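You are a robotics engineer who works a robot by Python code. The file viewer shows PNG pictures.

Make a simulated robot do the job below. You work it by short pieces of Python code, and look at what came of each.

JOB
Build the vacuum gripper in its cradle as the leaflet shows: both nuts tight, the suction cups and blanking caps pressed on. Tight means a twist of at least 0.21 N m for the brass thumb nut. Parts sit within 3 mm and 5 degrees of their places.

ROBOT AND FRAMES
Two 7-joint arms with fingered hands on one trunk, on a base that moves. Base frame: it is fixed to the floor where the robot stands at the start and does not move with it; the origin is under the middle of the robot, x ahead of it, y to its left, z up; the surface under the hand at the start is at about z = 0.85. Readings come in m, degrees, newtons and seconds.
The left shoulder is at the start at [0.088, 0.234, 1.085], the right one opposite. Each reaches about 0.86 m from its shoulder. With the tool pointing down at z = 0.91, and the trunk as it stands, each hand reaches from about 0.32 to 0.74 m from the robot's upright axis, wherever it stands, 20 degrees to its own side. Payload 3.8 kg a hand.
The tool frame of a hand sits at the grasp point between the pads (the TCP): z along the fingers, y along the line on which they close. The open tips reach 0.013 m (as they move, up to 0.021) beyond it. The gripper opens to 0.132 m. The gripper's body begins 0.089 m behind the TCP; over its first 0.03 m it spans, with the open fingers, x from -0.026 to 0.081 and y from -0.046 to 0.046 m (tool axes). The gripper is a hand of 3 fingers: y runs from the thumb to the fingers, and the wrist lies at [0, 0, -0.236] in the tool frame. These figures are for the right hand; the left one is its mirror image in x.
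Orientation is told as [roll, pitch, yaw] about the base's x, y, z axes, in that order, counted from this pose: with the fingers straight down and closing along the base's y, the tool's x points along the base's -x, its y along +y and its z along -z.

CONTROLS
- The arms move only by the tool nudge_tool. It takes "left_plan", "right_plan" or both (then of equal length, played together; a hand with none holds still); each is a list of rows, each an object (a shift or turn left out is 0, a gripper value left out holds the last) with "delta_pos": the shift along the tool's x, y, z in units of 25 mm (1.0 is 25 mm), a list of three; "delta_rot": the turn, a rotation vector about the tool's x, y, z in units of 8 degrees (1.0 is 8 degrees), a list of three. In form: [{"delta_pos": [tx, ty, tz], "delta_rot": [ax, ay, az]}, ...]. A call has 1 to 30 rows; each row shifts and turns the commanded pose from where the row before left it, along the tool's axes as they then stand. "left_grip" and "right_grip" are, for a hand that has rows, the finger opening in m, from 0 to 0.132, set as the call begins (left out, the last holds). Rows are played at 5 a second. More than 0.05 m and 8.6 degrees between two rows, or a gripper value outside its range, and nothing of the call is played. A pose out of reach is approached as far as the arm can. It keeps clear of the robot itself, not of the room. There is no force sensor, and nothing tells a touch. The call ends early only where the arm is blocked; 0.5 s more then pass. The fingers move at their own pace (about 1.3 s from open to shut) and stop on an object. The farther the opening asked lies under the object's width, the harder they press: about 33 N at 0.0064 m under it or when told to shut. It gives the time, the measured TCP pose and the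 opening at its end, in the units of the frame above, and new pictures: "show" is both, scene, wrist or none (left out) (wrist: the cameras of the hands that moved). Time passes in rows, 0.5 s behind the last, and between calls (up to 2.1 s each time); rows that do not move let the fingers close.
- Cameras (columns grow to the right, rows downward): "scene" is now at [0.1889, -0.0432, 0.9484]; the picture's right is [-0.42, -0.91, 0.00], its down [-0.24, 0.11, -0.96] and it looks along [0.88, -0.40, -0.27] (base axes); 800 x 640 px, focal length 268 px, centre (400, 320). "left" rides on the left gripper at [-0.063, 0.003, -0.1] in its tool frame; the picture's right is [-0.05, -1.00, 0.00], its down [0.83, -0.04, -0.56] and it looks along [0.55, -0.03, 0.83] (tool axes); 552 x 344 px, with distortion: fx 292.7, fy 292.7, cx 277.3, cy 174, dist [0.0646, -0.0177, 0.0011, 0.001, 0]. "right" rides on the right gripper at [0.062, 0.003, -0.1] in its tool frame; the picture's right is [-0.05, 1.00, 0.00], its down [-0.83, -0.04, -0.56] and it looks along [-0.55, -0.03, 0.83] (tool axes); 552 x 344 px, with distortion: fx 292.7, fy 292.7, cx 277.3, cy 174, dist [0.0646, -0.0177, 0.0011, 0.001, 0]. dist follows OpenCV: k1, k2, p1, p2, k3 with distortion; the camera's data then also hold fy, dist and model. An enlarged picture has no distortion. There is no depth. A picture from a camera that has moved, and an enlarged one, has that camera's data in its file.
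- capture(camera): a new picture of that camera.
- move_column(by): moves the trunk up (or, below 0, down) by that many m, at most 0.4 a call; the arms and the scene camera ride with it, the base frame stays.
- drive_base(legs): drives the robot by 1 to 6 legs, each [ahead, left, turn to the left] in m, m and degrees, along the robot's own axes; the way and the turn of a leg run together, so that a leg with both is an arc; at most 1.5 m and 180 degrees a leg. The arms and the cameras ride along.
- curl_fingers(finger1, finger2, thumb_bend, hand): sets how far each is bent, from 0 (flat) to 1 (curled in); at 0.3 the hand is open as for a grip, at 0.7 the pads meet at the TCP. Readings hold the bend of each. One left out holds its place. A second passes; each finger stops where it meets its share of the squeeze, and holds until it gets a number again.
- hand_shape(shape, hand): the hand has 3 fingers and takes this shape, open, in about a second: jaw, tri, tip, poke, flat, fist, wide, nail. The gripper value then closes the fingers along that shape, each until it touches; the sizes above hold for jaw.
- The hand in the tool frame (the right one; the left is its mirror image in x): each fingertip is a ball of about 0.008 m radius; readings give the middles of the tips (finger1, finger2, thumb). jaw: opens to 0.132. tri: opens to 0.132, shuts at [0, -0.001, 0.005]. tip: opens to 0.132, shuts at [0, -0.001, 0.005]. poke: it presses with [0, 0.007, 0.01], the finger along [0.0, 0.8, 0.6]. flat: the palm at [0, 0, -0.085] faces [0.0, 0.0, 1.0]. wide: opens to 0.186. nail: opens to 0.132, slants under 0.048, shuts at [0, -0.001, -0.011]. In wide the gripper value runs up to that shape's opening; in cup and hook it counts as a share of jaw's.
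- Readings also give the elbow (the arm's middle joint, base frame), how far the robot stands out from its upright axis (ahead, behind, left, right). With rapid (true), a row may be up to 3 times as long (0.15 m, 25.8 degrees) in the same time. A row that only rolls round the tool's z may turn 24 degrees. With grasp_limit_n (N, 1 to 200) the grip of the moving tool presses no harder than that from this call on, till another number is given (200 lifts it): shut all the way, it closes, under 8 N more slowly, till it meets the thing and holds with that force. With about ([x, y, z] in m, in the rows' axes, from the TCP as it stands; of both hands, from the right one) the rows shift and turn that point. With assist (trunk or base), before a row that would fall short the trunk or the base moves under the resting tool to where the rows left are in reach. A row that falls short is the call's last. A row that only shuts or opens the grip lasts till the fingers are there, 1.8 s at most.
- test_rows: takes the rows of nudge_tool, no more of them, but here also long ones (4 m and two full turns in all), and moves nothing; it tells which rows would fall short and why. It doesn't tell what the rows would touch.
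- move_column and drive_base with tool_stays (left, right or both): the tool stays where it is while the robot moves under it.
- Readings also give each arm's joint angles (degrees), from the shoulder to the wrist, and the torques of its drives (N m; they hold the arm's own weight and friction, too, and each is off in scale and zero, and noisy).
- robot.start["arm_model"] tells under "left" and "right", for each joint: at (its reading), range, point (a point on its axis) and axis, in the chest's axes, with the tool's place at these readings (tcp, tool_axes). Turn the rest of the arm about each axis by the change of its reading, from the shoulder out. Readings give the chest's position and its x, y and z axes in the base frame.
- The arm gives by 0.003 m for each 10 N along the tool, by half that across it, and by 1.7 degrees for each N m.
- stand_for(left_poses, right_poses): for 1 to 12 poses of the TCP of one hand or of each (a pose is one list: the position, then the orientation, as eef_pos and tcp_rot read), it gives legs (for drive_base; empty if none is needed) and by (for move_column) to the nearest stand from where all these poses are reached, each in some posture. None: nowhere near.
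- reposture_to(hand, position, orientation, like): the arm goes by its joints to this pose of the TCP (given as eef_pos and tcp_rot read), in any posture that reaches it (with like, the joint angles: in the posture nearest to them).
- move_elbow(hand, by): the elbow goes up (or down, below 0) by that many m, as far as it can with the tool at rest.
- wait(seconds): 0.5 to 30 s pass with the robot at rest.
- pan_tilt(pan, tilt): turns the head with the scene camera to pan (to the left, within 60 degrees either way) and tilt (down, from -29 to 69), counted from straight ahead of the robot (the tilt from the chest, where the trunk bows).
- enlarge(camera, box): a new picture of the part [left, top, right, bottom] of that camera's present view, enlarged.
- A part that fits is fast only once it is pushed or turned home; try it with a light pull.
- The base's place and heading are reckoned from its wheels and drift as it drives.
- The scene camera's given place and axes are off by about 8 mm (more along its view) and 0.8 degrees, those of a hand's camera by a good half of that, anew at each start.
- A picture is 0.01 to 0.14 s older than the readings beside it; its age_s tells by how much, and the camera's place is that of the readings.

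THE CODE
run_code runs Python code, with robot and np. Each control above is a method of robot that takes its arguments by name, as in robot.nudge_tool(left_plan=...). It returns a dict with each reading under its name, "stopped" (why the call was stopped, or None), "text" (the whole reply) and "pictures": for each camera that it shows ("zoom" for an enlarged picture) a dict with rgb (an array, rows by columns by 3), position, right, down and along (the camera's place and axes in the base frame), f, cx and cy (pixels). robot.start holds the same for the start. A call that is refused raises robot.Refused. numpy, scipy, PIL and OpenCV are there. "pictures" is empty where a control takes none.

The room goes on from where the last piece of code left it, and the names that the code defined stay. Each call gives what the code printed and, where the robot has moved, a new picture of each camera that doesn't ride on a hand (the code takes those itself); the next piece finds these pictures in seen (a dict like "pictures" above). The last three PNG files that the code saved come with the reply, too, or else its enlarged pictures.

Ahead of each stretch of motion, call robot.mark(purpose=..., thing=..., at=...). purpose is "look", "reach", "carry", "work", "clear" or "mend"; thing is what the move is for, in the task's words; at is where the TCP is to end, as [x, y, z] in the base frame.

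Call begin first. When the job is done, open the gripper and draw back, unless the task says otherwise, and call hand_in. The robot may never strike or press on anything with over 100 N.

Request:
begin()

```text
The code runs in /workdir/runs/start0.
t: 0.0
left_eef_pos: [0.4384, 0.0267, 1.0615]
left_tcp_rot: [0.1, 0.0, 0.1]
left_finger_gap: 0.1322
left_shape: jaw
left_bend: [0.3, 0.3, 0.3]
left_fingertips: [[-0.0113, 0.0738, 0.0051], [0.012, 0.074, 0.0051], [0.0001, -0.0749, 0.0038]]
left_joint angles: [123.8, 42.3, -51.2, 95.8, -74.1, 115.2, -2.9]
left_joint torques: [14.89, 4.27, 6.97, -1.56, -0.13, 0.16, 0.13]
left_elbow: [0.3957, 0.2903, 1.1643]
right_eef_pos: [0.3624, -0.3928, 1.0606]
right_tcp_rot: [-0.1, 0.0, 0.0]
right_finger_gap: 0.1318
right_shape: jaw
right_bend: [0.3, 0.3, 0.3]
right_fingertips: [[0.0118, 0.0743, 0.0053], [-0.0123, 0.0738, 0.005], [-0.0004, -0.0743, 0.004]]
right_joint angles: [41.0, 107.3, 20.3, 110.8, -61.5, 113.7, 129.5]
right_joint torques: [6.25, 15.24, 7.27, -1.75, 0.0, -0.02, 0.01]
right_elbow: [0.1414, -0.5411, 1.1651]
trunk travel left (down, up): [-0.375, 0.107]
robot x, y, heading: [0.0019, 0.0001, -0.2]
stands out: [0.526, 0.28, 0.358, 0.613]
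chest position: [0.0405, -0.0004, 1.0741]
chest axes: [[0.8929, 0.0, -0.4503], [0.0, 1.0, 0.0], [0.4503, 0.0, 0.8929]]
head pan, tilt: [-24.7, 15.5]
at 0 s; pictures: scene
```

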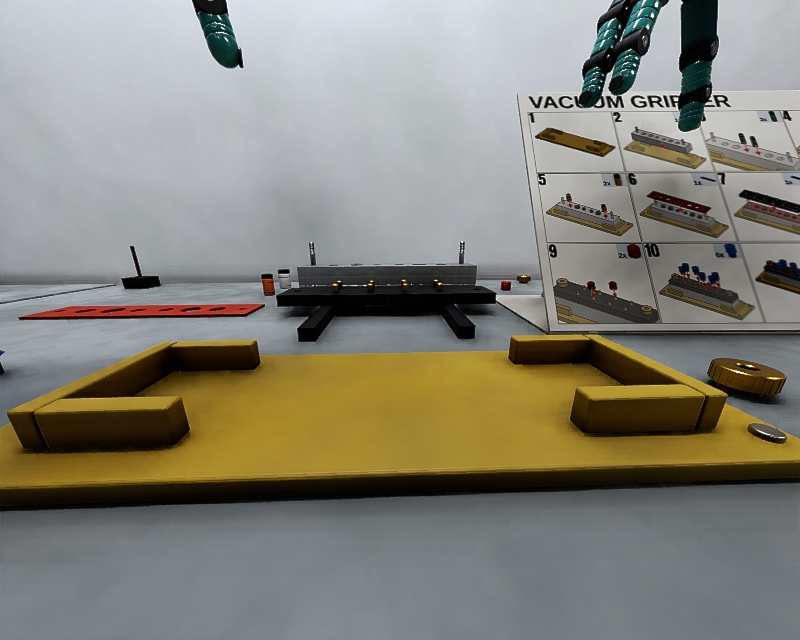

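```python
import numpy as np, json
from PIL import Image
print(robot.start.keys())
print(robot.start['arm_model'])
def save(p,name):
    Image.fromarray(p['rgb']).save(name)
r=robot.enlarge(camera='scene',box=[510,80,800,340]); save(r['pictures']['zoom'],'z1.png'); print(r['text'])
for c in ['left','right']:
    r=robot.capture(camera=c); save(r['pictures'][c],c+'.png'); print({k:v for k,v in r['pictures'][c].items() if k!='rgb'})
```

```text
dict_keys(['stopped', 'text', 't', 'left_eef_pos', 'left_tcp_rot', 'left_finger_gap', 'left_shape', 'left_bend', 'left_fingertips', 'left_joint angles', 'left_joint torques', 'left_elbow', 'right_eef_pos', 'right_tcp_rot', 'right_finger_gap', 'right_shape', 'right_bend', 'right_fingertips', 'right_joint angles', 'right_joint torques', 'right_elbow', 'trunk travel left (down, up)', 'robot x, y, heading', 'stands out', 'chest position', 'chest axes', 'head pan, tilt', 'pictures', 'arm_model'])
{'left': {'at': [123.85, 42.31, -51.21, 95.81, -74.08, 115.16, -2.92], 'range': [[-66.0, 170.0], [-23.0, 147.0], [-147.0, 147.0], [2.0, 144.0], [-164.0, 164.0], [-115.0, 115.0], [-172.0, 172.0]], 'point': [[0.02, 0.1739, 0.0], [0.0369, 0.2335, 0.0303], [0.1097, 0.2583, 0.0891], [0.2772, 0.2901, 0.2399], [0.2848, 0.2089, 0.2973], [0.2545, 0.026, 0.3784], [0.2793, 0.026, 0.3293]], 'axis': [[0.0, -0.9553, -0.2955], [-0.557, -0.2454, 0.7934], [-0.752, -0.2565, -0.6072], [0.655, -0.3944, -0.6446], [0.1498, 0.9039, -0.4008], [0.8919, 0.0514, 0.4493], [-0.45, 0.0002, 0.8931]], 'slides': [False, False, False, False, False, False, False], 'tcp': [0.3609, 0.026, 0.1673], 'tool_axes': [[-0.8931, -0.0004, -0.45], [-0.0003, 1.0, -0.0004], [0.45, -0.0002, -0.8931]]}, 'right': {'at': [40.99, 107.3, 20.27, 110.75, -61.54, 113.71, 129.45], 'range': [[-66.0, 170.0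], [-23.0, 147.0], [-147.0, 147.0], [2.0, 144.0], [-164.0, 164.0], [-115.0, 115.0], [-172.0, 172.0]], 'point': [[0.02, -0.1739, 0.0], [0.0334, -0.2414, 0.0048], [0.0333, -0.3338, 0.0335], [0.0472, -0.5416, 0.1253], [0.0951, -0.51, 0.2068], [0.1862, -0.3923, 0.344], [0.211, -0.3923, 0.2949]], 'axis': [[0.0, -0.9553, 0.2955], [-0.7549, -0.1938, -0.6266], [-0.0013, -0.9549, 0.2969], [-0.8767, 0.1439, 0.4589], [0.4502, 0.5812, 0.6779], [-0.5666, 0.7727, -0.2862], [0.4508, 0.0, -0.8926]], 'slides': [False, False, False, False, False, False, False], 'tcp': [0.2927, -0.3924, 0.133], 'tool_axes': [[-0.8926, 0.0008, -0.4508], [0.0008, 1.0, 0.0003], [0.4508, 0.0, -0.8926]]}}
2.46 times; it has an f, cx and cy of its own
{'position': array([0.5004, 0.0302, 1.1618]), 'right': array([ 0.0526, -0.9986,  0.001 ]), 'down': array([-0.83  , -0.0432,  0.5561]), 'along': array([-0.5553, -0.0301, -0.8311]), 'f': 292.7, 'cx': 277.3, 'cy': 174.0, 'fy': 292.7, 'dist': array([ 0.0646, -0.0177,  0.0011,  0.001 ,  0.    ]), 'model': 'radial', 'age_s': 0.024}
{'position': array([ 0.2996, -0.389 ,  1.1622]), 'right': array([0.0538, 0.9985, 0.0016]), 'down': array([ 0.8307, -0.0456,  0.5549]), 'along': array([ 0.5542, -0.0285, -0.8319]), 'f': 292.7, 'cx': 277.3, 'cy': 174.0, 'fy': 292.7, 'dist': array([ 0.0646, -0.0177,  0.0011,  0.001 ,  0.    ]), 'model': 'radial', 'age_s': 0.023}
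at 0 s; pictures: z1.png, left.png, right.png
```

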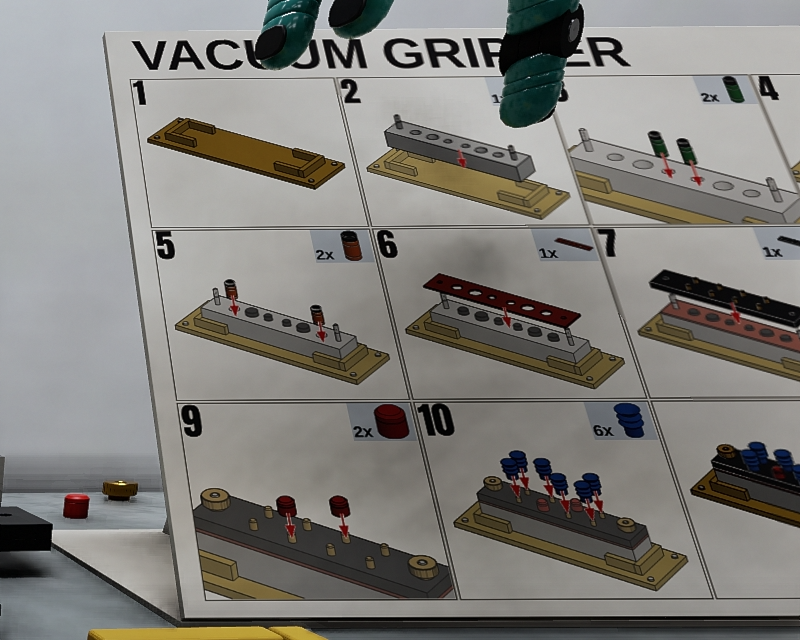

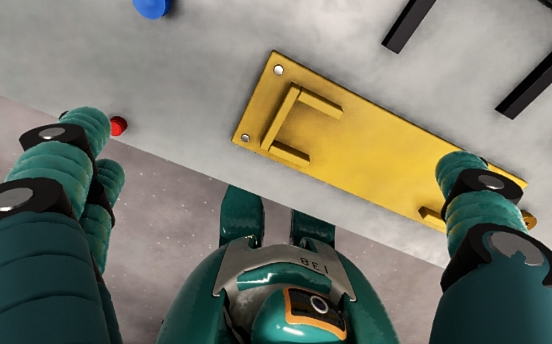

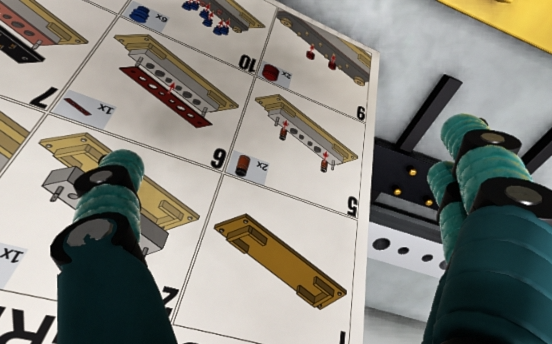

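```python
import pickle, os, cv2
from scipy.spatial.transform import Rotation as Rot
LOG={}
def keep(name,p,r=None):
    LOG[name]=dict(p=p,r={k:v for k,v in (r or {}).items() if k not in('pictures','text')})
    Image.fromarray(p['rgb']).save(name+'.png')
    with open(name+'.pkl','wb') as f: pickle.dump(LOG[name],f)
keep('s0',robot.start['pictures']['scene'],robot.start)
for c in ['left','right']:
    r=robot.capture(camera=c); keep('h0'+c,r['pictures'][c],robot.start)
robot.mark(purpose='look',thing='leaflet',at=[0.3624,-0.3928,1.0606])
r=robot.pan_tilt(pan=-58,tilt=5); keep('s1',r['pictures']['scene'],r); print(r['text'])
print({k:v for k,v in r['pictures']['scene'].items() if k!='rgb'})
```

```text
t: 1.2
left_eef_pos: [0.4384, 0.0267, 1.0615]
left_tcp_rot: [0.1, 0.0, 0.1]
left_finger_gap: 0.1322
left_shape: jaw
left_bend: [0.3, 0.3, 0.3]
left_fingertips: [[-0.0113, 0.0738, 0.0051], [0.012, 0.074, 0.0051], [0.0001, -0.0749, 0.0038]]
left_joint angles: [123.8, 42.3, -51.2, 95.8, -74.1, 115.2, -2.9]
left_joint torques: [14.95, 3.53, 7.07, -1.78, -0.16, 0.16, 0.19]
left_elbow: [0.3957, 0.2903, 1.1643]
right_eef_pos: [0.3624, -0.3929, 1.0606]
right_tcp_rot: [-0.1, 0.0, 0.0]
right_finger_gap: 0.1318
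right_shape: jaw
right_bend: [0.3, 0.3, 0.3]
right_fingertips: [[0.0118, 0.0743, 0.0053], [-0.0123, 0.0738, 0.005], [-0.0004, -0.0743, 0.004]]
right_joint angles: [41.0, 107.3, 20.3, 110.7, -61.5, 113.7, 129.5]
right_joint torques: [6.26, 15.49, 7.39, -1.94, -0.01, 0.02, -0.03]
right_elbow: [0.1414, -0.5411, 1.1651]
trunk travel left (down, up): [-0.375, 0.107]
robot x, y, heading: [0.0019, 0.0001, -0.2]
stands out: [0.526, 0.28, 0.358, 0.613]
chest position: [0.0405, -0.0004, 1.0741]
chest axes: [[0.8929, 0.0, -0.4503], [0.0, 1.0, 0.0], [0.4503, 0.0, 0.8929]]
head pan, tilt: [-45.8, 5.1]
cut short: leg 1
{'position': array([ 0.1661, -0.0734,  0.9672]), 'right': array([-0.7175, -0.6966,  0.    ]), 'down': array([-0.0616,  0.0635, -0.9961]), 'along': array([ 0.6939, -0.7146, -0.0885]), 'f': 268.1, 'cx': 400.0, 'cy': 320.0, 'age_s': 0.045}
at 1 s; pictures: scene, h0left.png, h0right.png, s1.png
```

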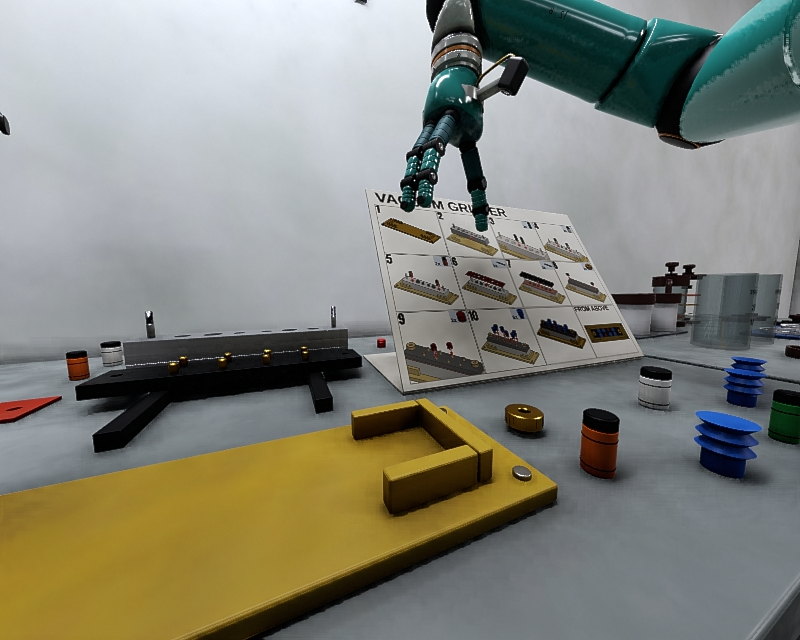

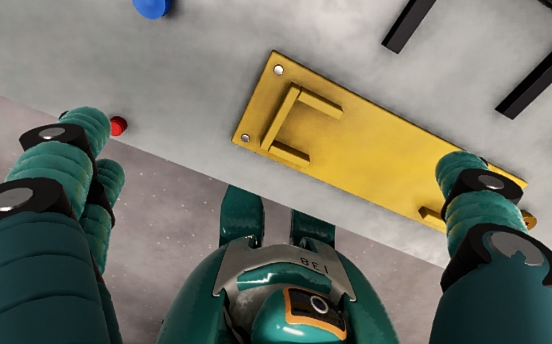

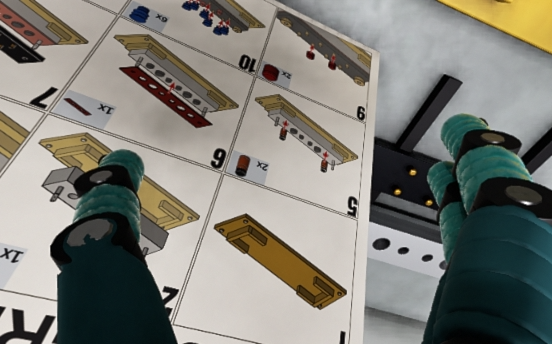

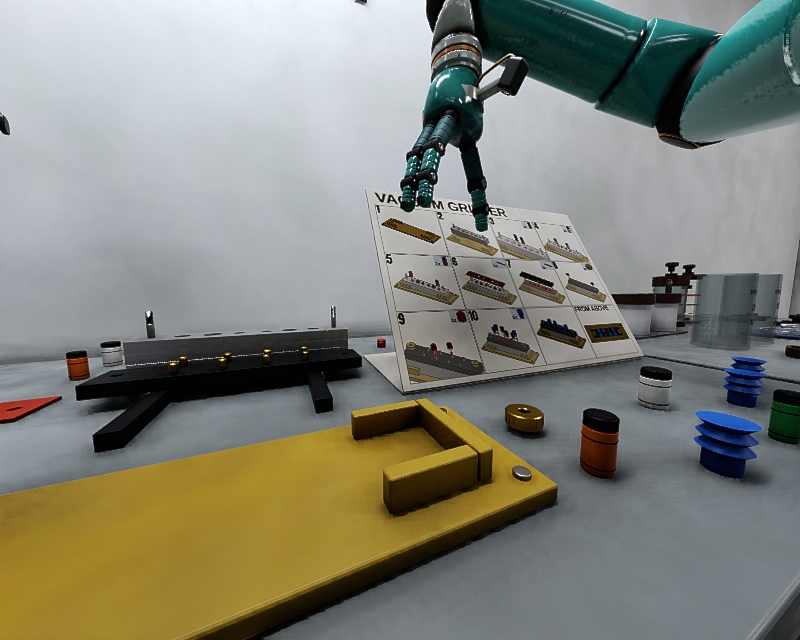

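```python
def zoom(cam,box,name):
    r=robot.enlarge(camera=cam,box=[int(b) for b in box]); keep(name,r['pictures']['zoom']); return r['pictures']['zoom']
zoom('scene',[440,205,600,300],'za')
zoom('scene',[500,250,650,370],'zb')
zoom('scene',[385,290,535,395],'zc')
```

```text
at 1 s; pictures: za.png, zb.png, zc.png
```

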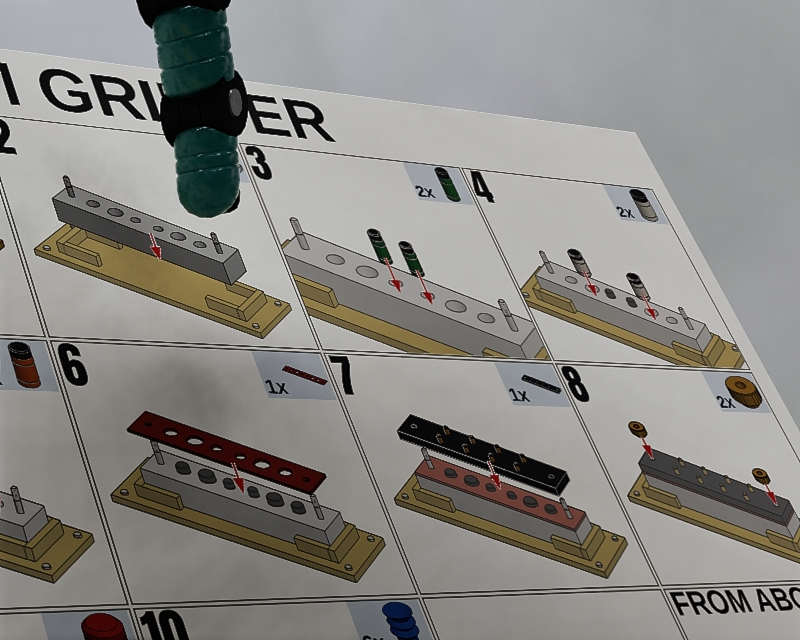

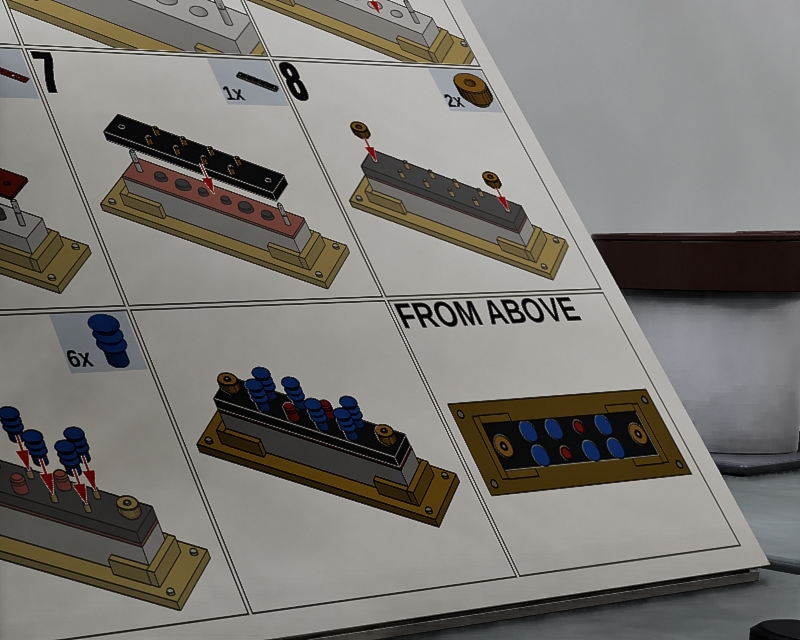

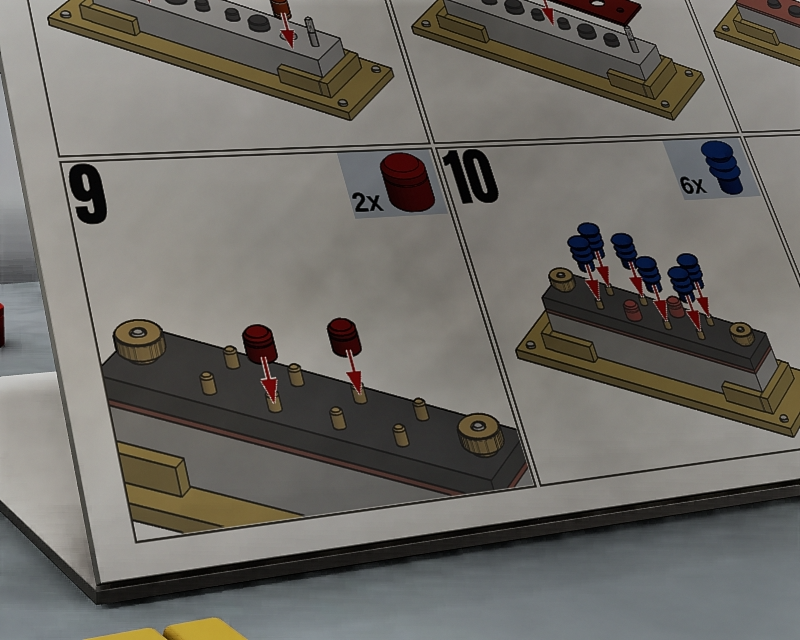

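```python
zoom('scene',[570,300,640,356],'za')
zoom('scene',[385,255,510,330],'zb')
zoom('scene',[490,330,800,500],'zc')
```

```text
at 1 s; pictures: za.png, zb.png, zc.png
```

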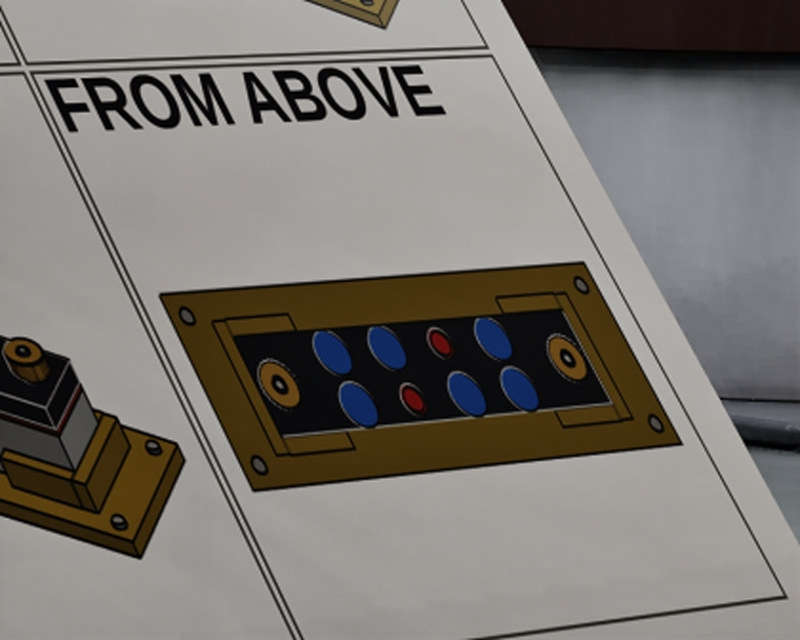

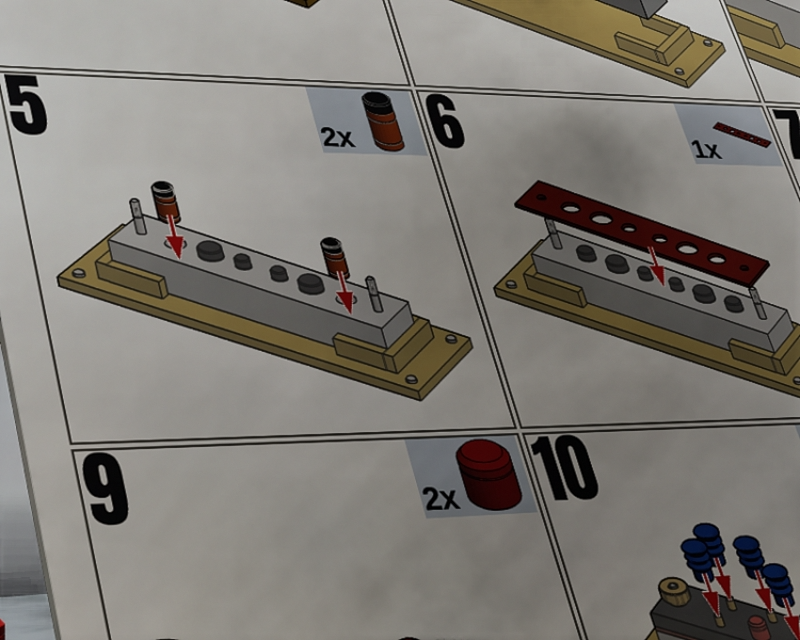

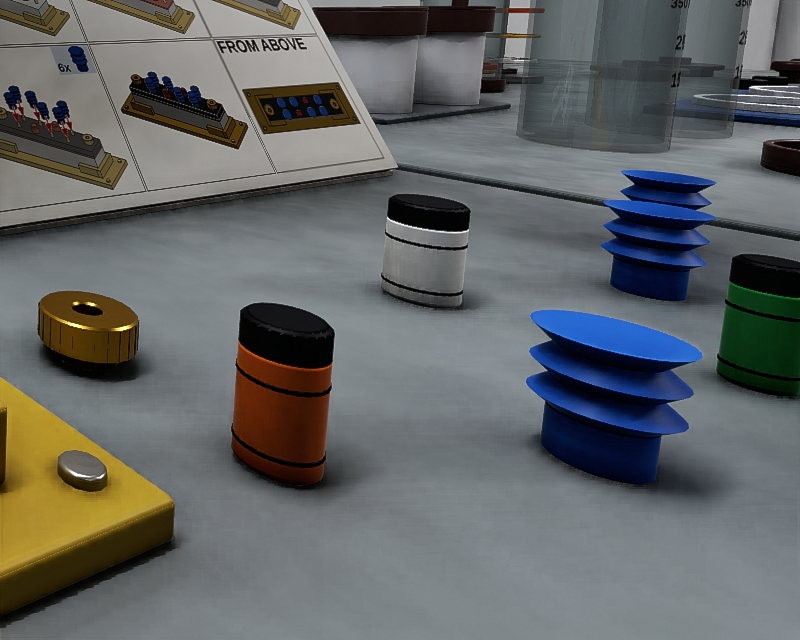

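```python
zoom('scene',[50,290,240,460],'za')
zoom('scene',[220,280,410,430],'zb')
zoom('scene',[600,240,800,400],'zc')
```

```text
at 1 s; pictures: za.png, zb.png, zc.png
```

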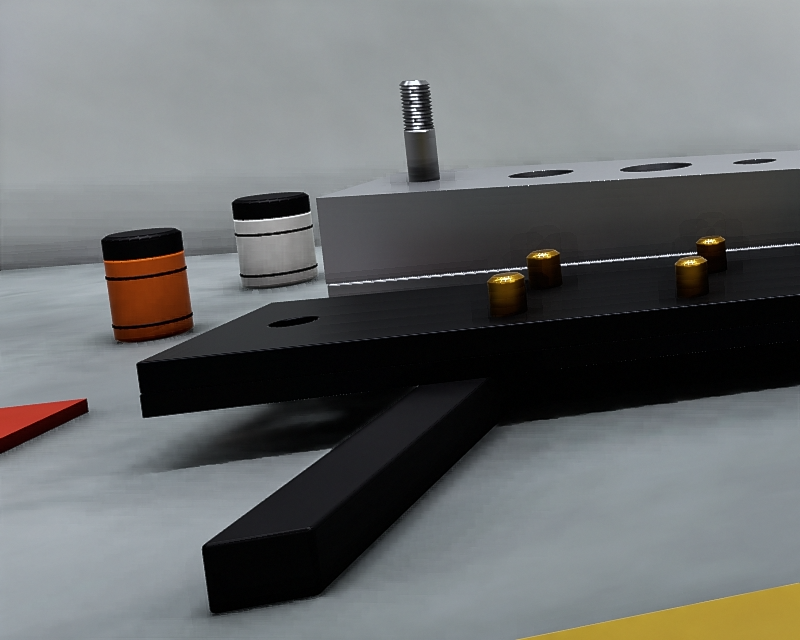

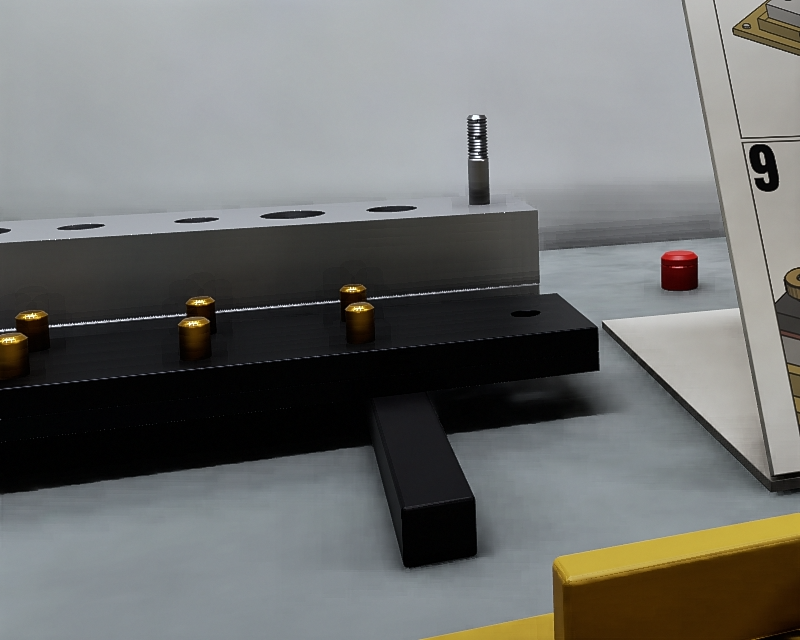

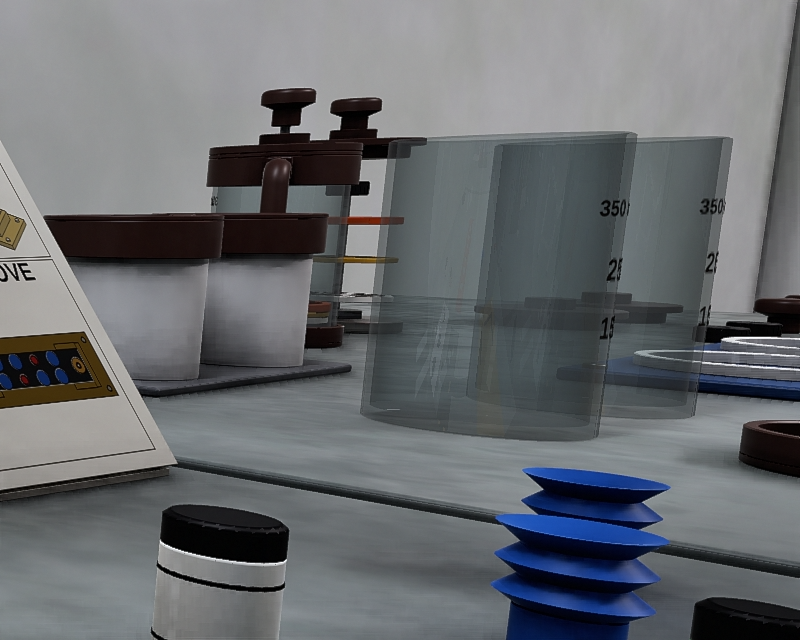

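```python
robot.mark(purpose='look',thing='parts on the left of the table',at=[0.4384,0.0267,1.0615])
r=robot.pan_tilt(pan=20,tilt=12); keep('s2',r['pictures']['scene'],r); print(r['text'][-300:])
print({k:v for k,v in r['pictures']['scene'].items() if k!='rgb'})
```

```text
1414, -0.5411, 1.1651]
trunk travel left (down, up): [-0.375, 0.107]
robot x, y, heading: [0.0019, 0.0001, -0.2]
stands out: [0.526, 0.28, 0.358, 0.613]
chest position: [0.0405, -0.0004, 1.0741]
chest axes: [[0.8929, 0.0, -0.4503], [0.0, 1.0, 0.0], [0.4503, 0.0, 0.8929]]
head pan, tilt: [19.9, 12.0]
{'position': array([0.1921, 0.0353, 0.9548]), 'right': array([ 0.3409, -0.9401,  0.    ]), 'down': array([-0.1951, -0.0707, -0.9782]), 'along': array([ 0.9196,  0.3334, -0.2075]), 'f': 268.1, 'cx': 400.0, 'cy': 320.0, 'age_s': 0.049}
at 3 s; pictures: scene, s2.png
```

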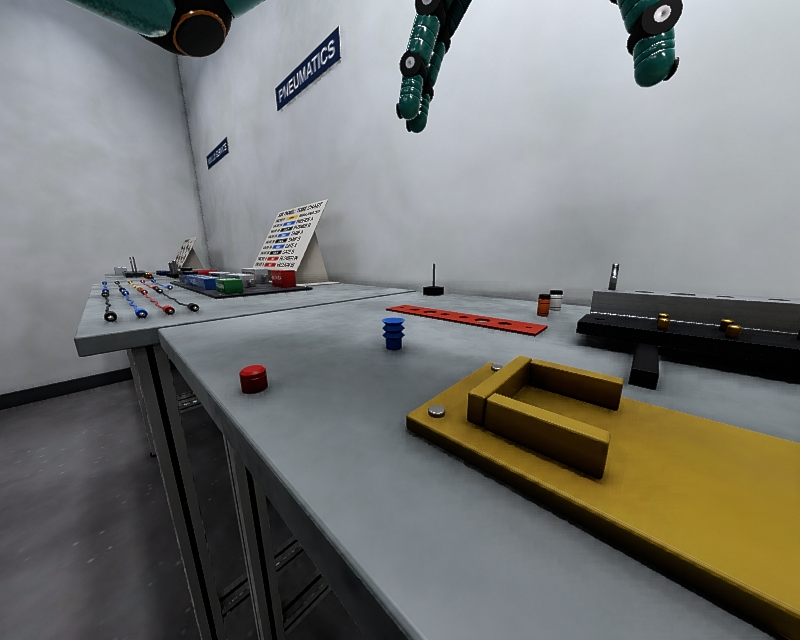

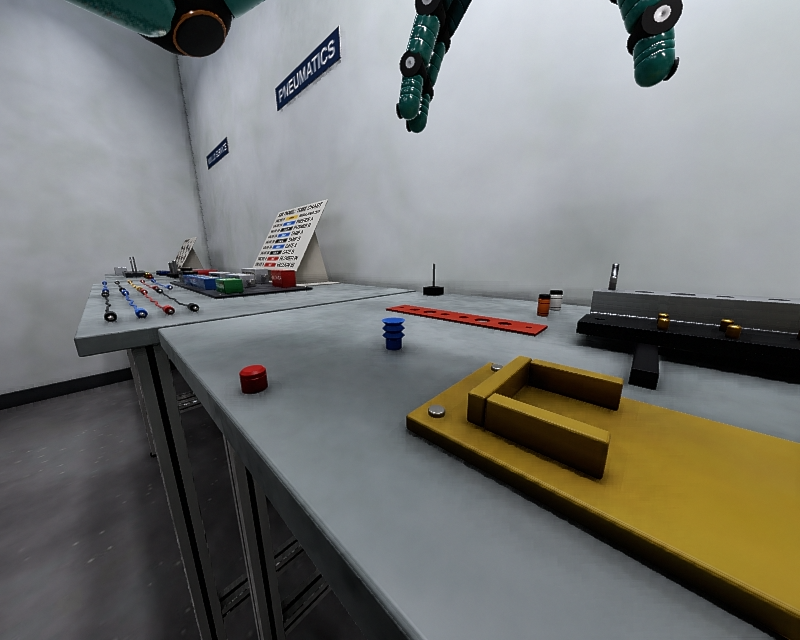

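```python
zoom('scene',[370,250,590,365],'za')
zoom('scene',[400,250,470,306],'zb')
def undist(p,uv):
    uv=np.array(uv,float).reshape(-1,2)
    if 'dist' in p and p['dist'] is not None:
        K=np.array([[p['f'],0,p['cx']],[0,p.get('fy',p['f']),p['cy']],[0,0,1]])
        return cv2.undistortPointsIter(uv.reshape(-1,1,2),K,np.array(p['dist']),None,None,(cv2.TERM_CRITERIA_COUNT,30,1e-9)).reshape(-1,2)
    return np.c_[(uv[:,0]-p['cx'])/p['f'],(uv[:,1]-p['cy'])/p['f']]
def Rcam(p):
    M=np.c_[p['right'],p['down'],p['along']]
    U,_,Vt=np.linalg.svd(M); return U@Vt
def ray(p,uv):
    n=undist(p,uv); d=np.c_[n,np.ones(len(n))]@Rcam(p).T
    return d/np.linalg.norm(d,axis=1)[:,None]
def onz(p,uv,z):
    d=ray(p,uv); t=(z-p['position'][2])/d[:,2]
    o=np.array(p['position'])+t[:,None]*d
    return o[0] if len(o)==1 else o
def proj(p,X):
    X=np.array(X,float).reshape(-1,3); c=(X-p['position'])@Rcam(p)
    x=c[:,0]/c[:,2]; y=c[:,1]/c[:,2]
    if 'dist' in p and p['dist'] is not None:
        k1,k2,p1,p2,k3=p['dist']; r2=x*x+y*y; s=1+k1*r2+k2*r2*r2+k3*r2**3
        x,y=x*s+2*p1*x*y+p2*(r2+2*x*x), y*s+p1*(r2+2*y*y)+2*p2*x*y
    o=np.c_[p['cx']+p['f']*x,p['cy']+p.get('fy',p['f'])*y]
    return o[0] if len(o)==1 else o
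def tri(obs):
    A=np.zeros((3,3)); b=np.zeros(3)
    for p,uv in obs:
        d=ray(p,uv)[0]; M=np.eye(3)-np.outer(d,d); A+=M; b+=M@p['position']
    X=np.linalg.solve(A,b)
    return X,[np.round(proj(p,X)-np.array(uv),1) for p,uv in obs]
np.set_printoptions(precision=4,suppress=True,linewidth=160)
P=lambda n:LOG[n]['p']
print('cradle screw near-left',tri([(P('s2'),(436,410)),(P('h0left'),(245.5,138))]))
print('cradle screw far-left',tri([(P('s2'),(496,366)),(P('h0left'),(278.5,69.5))]))
print('red cap',tri([(P('s2'),(253,370)),(P('h0left'),(117,126))]))
print('cup',tri([(P('s2'),(394,320)),(P('h0left'),(150,1))]))
print('rail L',tri([(P('s2'),(643,378)),(P('h0left'),(390,48)),(P('s0'),(307,335)),(P('s1'),(104,441))]))
for n,pic,uv in [('nutR','s1',(524,430)),('orangeR','s1',(598,472)),('whiteR','s1',(654,405)),('cupR1','s1',(722,470)),('cupR2','s1',(742,403)),('greenR','s1',(785,440)),('capBack','s0',(506,290)),('nutBack','s0',(524,282)),('orangeL','s2',(543,316)),('whiteL','s2',(556,309)),('pin','s2',(433,294)),('gasketL','s2',(390,309)),('gasketR','s2',(540,331)),('leafletL','s1',(405,393)),('leafletR','s1',(643,357)),('cupL','s2',(394,347)),('capL','s2',(254,388)),('edge1','s2',(160,330)),('edge2','s2',(405,630))]:
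    print(n,onz(P(pic),uv,0.85))
```

```text
cradle screw near-left (array([0.3468, 0.0624, 0.8623]), [array([6.8, 1.8]), array([-3.9,  0.5])])
cradle screw far-left (array([0.4259, 0.0283, 0.8678]), [array([4.3, 0.4]), array([-3.6, -0.2])])
red cap (array([0.3469, 0.2075, 0.8644]), [array([13.1,  6.5]), array([-8.6,  6.5])])
cup (array([0.4746, 0.1374, 0.8883]), [array([6.3, 2.4]), array([-9.6,  2.6])])
rail L (array([ 0.445 , -0.0688,  0.8668]), [array([-14.8,  -3.3]), array([-10.6,   4.6]), array([ 5.4, -0.7]), array([22.2, -9. ])])
nutR [ 0.2455 -0.3117  0.85  ]
orangeR [ 0.1893 -0.2875  0.85  ]
whiteR [ 0.1645 -0.466   0.85  ]
cupR1 [ 0.1294 -0.3485  0.85  ]
cupR2 [ 0.0951 -0.541   0.85  ]
greenR [ 0.0863 -0.4433  0.85  ]
capBack [ 0.6449 -0.5218  0.85  ]
nutBack [ 0.7298 -0.6759  0.85  ]
orangeL [ 0.792  -0.0554  0.85  ]
whiteL [ 0.8971 -0.0966  0.85  ]
pin [1.1043 0.2442 0.85  ]
gasketL [0.765  0.2679 0.85  ]
gasketR [ 0.6532 -0.0326  0.85  ]
leafletL [ 0.3824 -0.3048  0.85  ]
leafletR [ 0.1843 -0.767   0.85  ]
cupL [0.4977 0.1543 0.85  ]
capL [0.3496 0.2256 0.85  ]
edge1 [0.4529 0.5389 0.85  ]
edge2 [0.2469 0.0536 0.85  ]
at 3 s; pictures: za.png, zb.png
```

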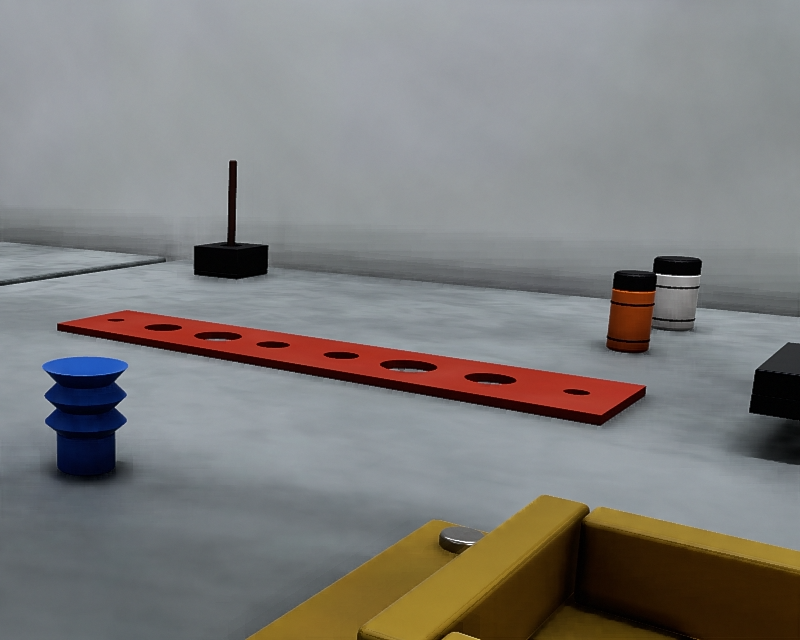

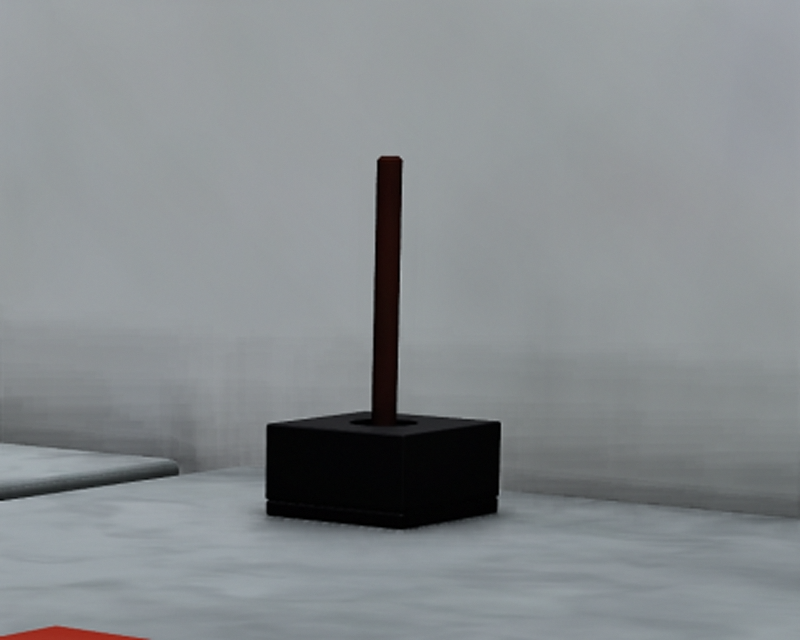

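```python
import time
for nm,kw in [('cradleL',dict(left_poses=[[0.314,-0.091,0.88,0,0,-114]])),('cradleR',dict(right_poses=[[0.314,-0.091,0.88,0,0,66]])),
              ('cradleR2',dict(right_poses=[[0.314,-0.091,0.88,0,0,-24]])),
              ('body',dict(right_poses=[[0.55,-0.2,0.88,0,0,66],[0.314,-0.091,0.88,0,0,66]])),
              ('far',dict(left_poses=[[0.8,-0.07,0.87,0,0,-24]])),
              ('far+cradle',dict(left_poses=[[0.8,-0.07,0.87,0,0,-24],[0.314,-0.091,0.88,0,0,-24]]))]:
    try:
        r=robot.stand_for(**kw); print(nm,r['text'])
    except Exception as e: print(nm,e)
```

```text
cradleL legs: []
by: 0.0
cradleR legs: []
by: 0.0
cradleR2 legs: []
by: 0.0
body legs: []
by: 0.0
far legs: [[0.075, 0.0, 0.0], [0.0, 0.0, -60.0]]
by: 0.0
far+cradle legs: [[0.075, 0.0, 0.0], [0.0, 0.0, -30.0]]
by: 0.0
at 3 s; pictures: scene
```

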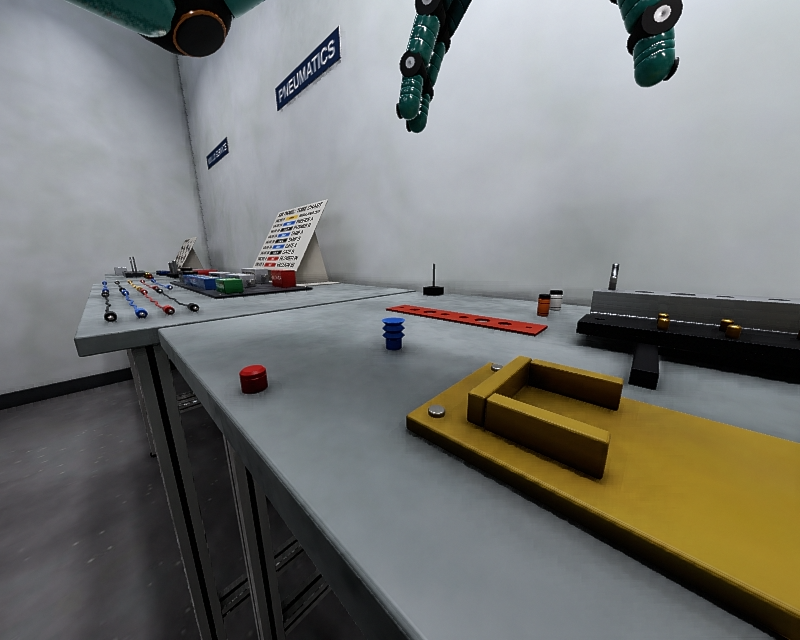

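```python
robot.mark(purpose='look',thing='all parts on the table',at=[0.4384,0.0267,1.16])
r=robot.move_column(by=0.1); print(r['text'])
r=robot.pan_tilt(pan=-35,tilt=20); keep('s3',r['pictures']['scene'],r); print(r['text'][-300:])
print({k:v for k,v in r['pictures']['scene'].items() if k!='rgb'})
ST=r
for c in ['left','right']:
    q=robot.capture(camera=c); keep('h3'+c,q['pictures'][c],r)
```

```text
t: 4.8
left_eef_pos: [0.4404, 0.0263, 1.1582]
left_tcp_rot: [-0.1, 0.3, 0.0]
left_finger_gap: 0.1322
left_shape: jaw
left_bend: [0.3, 0.3, 0.3]
left_fingertips: [[-0.0113, 0.0738, 0.0051], [0.012, 0.074, 0.0051], [0.0001, -0.0749, 0.0038]]
left_joint angles: [108.1, 37.3, -56.7, 84.4, -77.2, 110.6, -15.2]
left_joint torques: [16.29, 5.71, 6.99, -1.36, -0.03, 0.29, 0.17]
left_elbow: [0.3406, 0.2828, 1.2834]
right_eef_pos: [0.3637, -0.3923, 1.1601]
right_tcp_rot: [0.0, 0.3, 0.0]
right_finger_gap: 0.1318
right_shape: jaw
right_bend: [0.3, 0.3, 0.3]
right_fingertips: [[0.0118, 0.0743, 0.0053], [-0.0123, 0.0738, 0.005], [-0.0004, -0.0743, 0.004]]
right_joint angles: [1.9, 138.8, 10.4, 100.3, -42.4, 82.2, 105.3]
right_joint torques: [8.14, 10.41, 6.19, -2.9, -0.07, 0.13, 0.02]
right_elbow: [0.0696, -0.451, 1.4141]
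trunk travel left (down, up): [-0.475, 0.007]
robot x, y, heading: [0.002, 0.0001, -0.2]
stands out: [0.528, 0.28, 0.356, 0.526]
chest position: [-0.0105, -0.0005, 1.1782]
chest axes: [[0.9876, 0.0001, -0.1568], [-0.0001, 1.0, 0.0002], [0.1568, -0.0001, 0.9876]]
head pan, tilt: [19.9, 12.0]
0.0704, -0.4533, 1.4139]
trunk travel left (down, up): [-0.475, 0.007]
robot x, y, heading: [0.0019, 0.0001, -0.2]
stands out: [0.526, 0.28, 0.355, 0.527]
chest position: [-0.011, -0.001, 1.1785]
chest axes: [[0.9879, 0.0, -0.155], [0.0, 1.0, 0.0], [0.155, 0.0, 0.9879]]
head pan, tilt: [-34.9, 20.0]
{'position': array([ 0.1926, -0.0589,  1.0715]), 'right': array([-0.5721, -0.8202,  0.    ]), 'down': array([-0.2802,  0.1955, -0.9398]), 'along': array([ 0.7708, -0.5377, -0.3417]), 'f': 268.1, 'cx': 400.0, 'cy': 320.0, 'age_s': 0.036}
at 6 s; pictures: scene, s3.png, h3left.png, h3right.png
```

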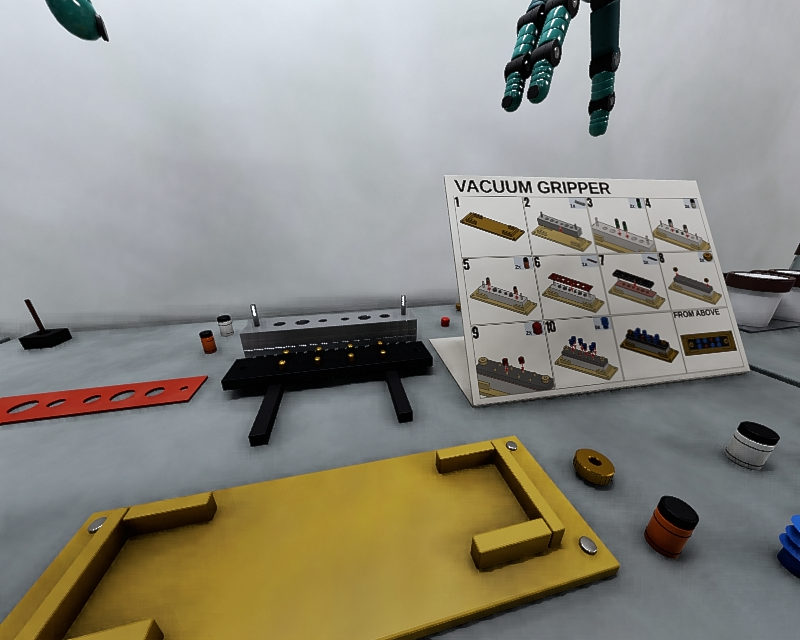

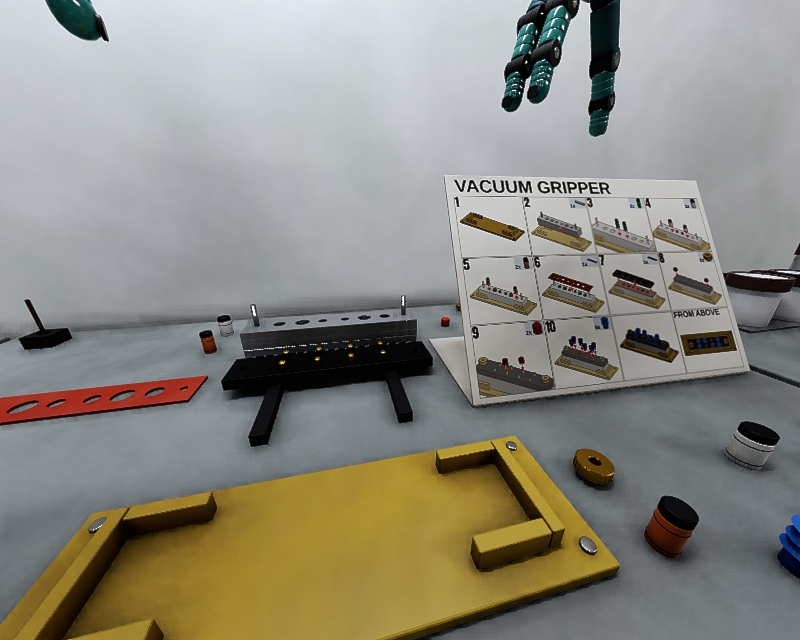

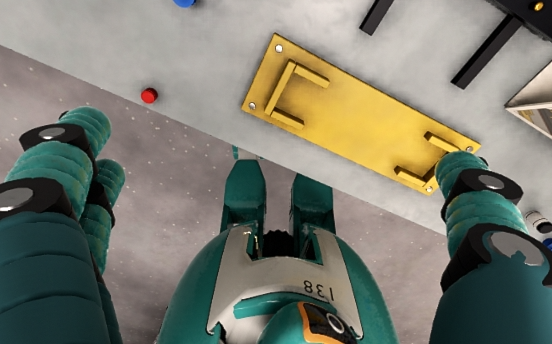

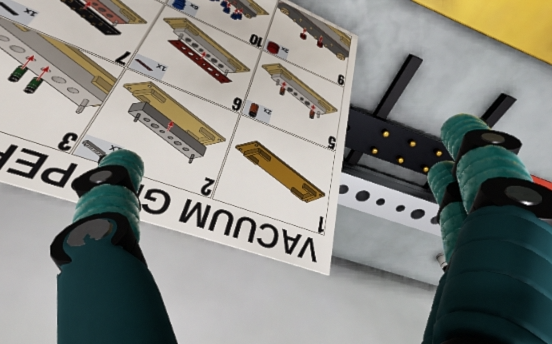

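```python
z=zoom('scene',[180,270,480,470],'za'); print({k:(v if k!='rgb' else v.shape) for k,v in z.items()})
z=zoom('right',[300,30,552,300],'zb'); print({k:(v if k!='rgb' else v.shape) for k,v in z.items()})
z=zoom('left',[220,10,552,260],'zc'); print({k:(v if k!='rgb' else v.shape) for k,v in z.items()})
print({k:(v if k!='rgb' else v.shape) for k,v in P('h3left').items()})
```

```text
{'position': array([ 0.1926, -0.0589,  1.0715]), 'right': array([-0.5721, -0.8202,  0.    ]), 'down': array([-0.2802,  0.1955, -0.9398]), 'along': array([ 0.7708, -0.5377, -0.3417]), 'f': 714.9, 'cx': 586.7, 'cy': 186.7, 'age_s': 0.036, 'rgb': (640, 800, 3)}
{'position': array([ 0.2998, -0.389 ,  1.2606]), 'right': array([ 0.0546,  0.9985, -0.0007]), 'down': array([ 0.8292, -0.0449,  0.5571]), 'along': array([ 0.5562, -0.031 , -0.8304]), 'f': 380.6, 'cx': 196.0, 'cy': 184.8, 'age_s': 0.03, 'rgb': (347, 552, 3)}
{'position': array([0.5   , 0.0304, 1.2614]), 'right': array([ 0.0522, -0.9986, -0.0026]), 'down': array([-0.8299, -0.0448,  0.5561]), 'along': array([-0.5555, -0.0269, -0.8312]), 'f': 411.6, 'cx': 167.0, 'cy': 226.6, 'age_s': 0.032, 'rgb': (347, 552, 3)}
{'position': array([0.5   , 0.0304, 1.2614]), 'right': array([ 0.0522, -0.9986, -0.0026]), 'down': array([-0.8299, -0.0448,  0.5561]), 'along': array([-0.5555, -0.0269, -0.8312]), 'f': 292.7, 'cx': 277.3, 'cy': 174.0, 'fy': 292.7, 'dist': array([ 0.0646, -0.0177,  0.0011,  0.001 ,  0.    ]), 'model': 'radial', 'age_s': 0.032, 'rgb': (344, 552, 3)}
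at 6 s; pictures: za.png, zb.png, zc.png
```

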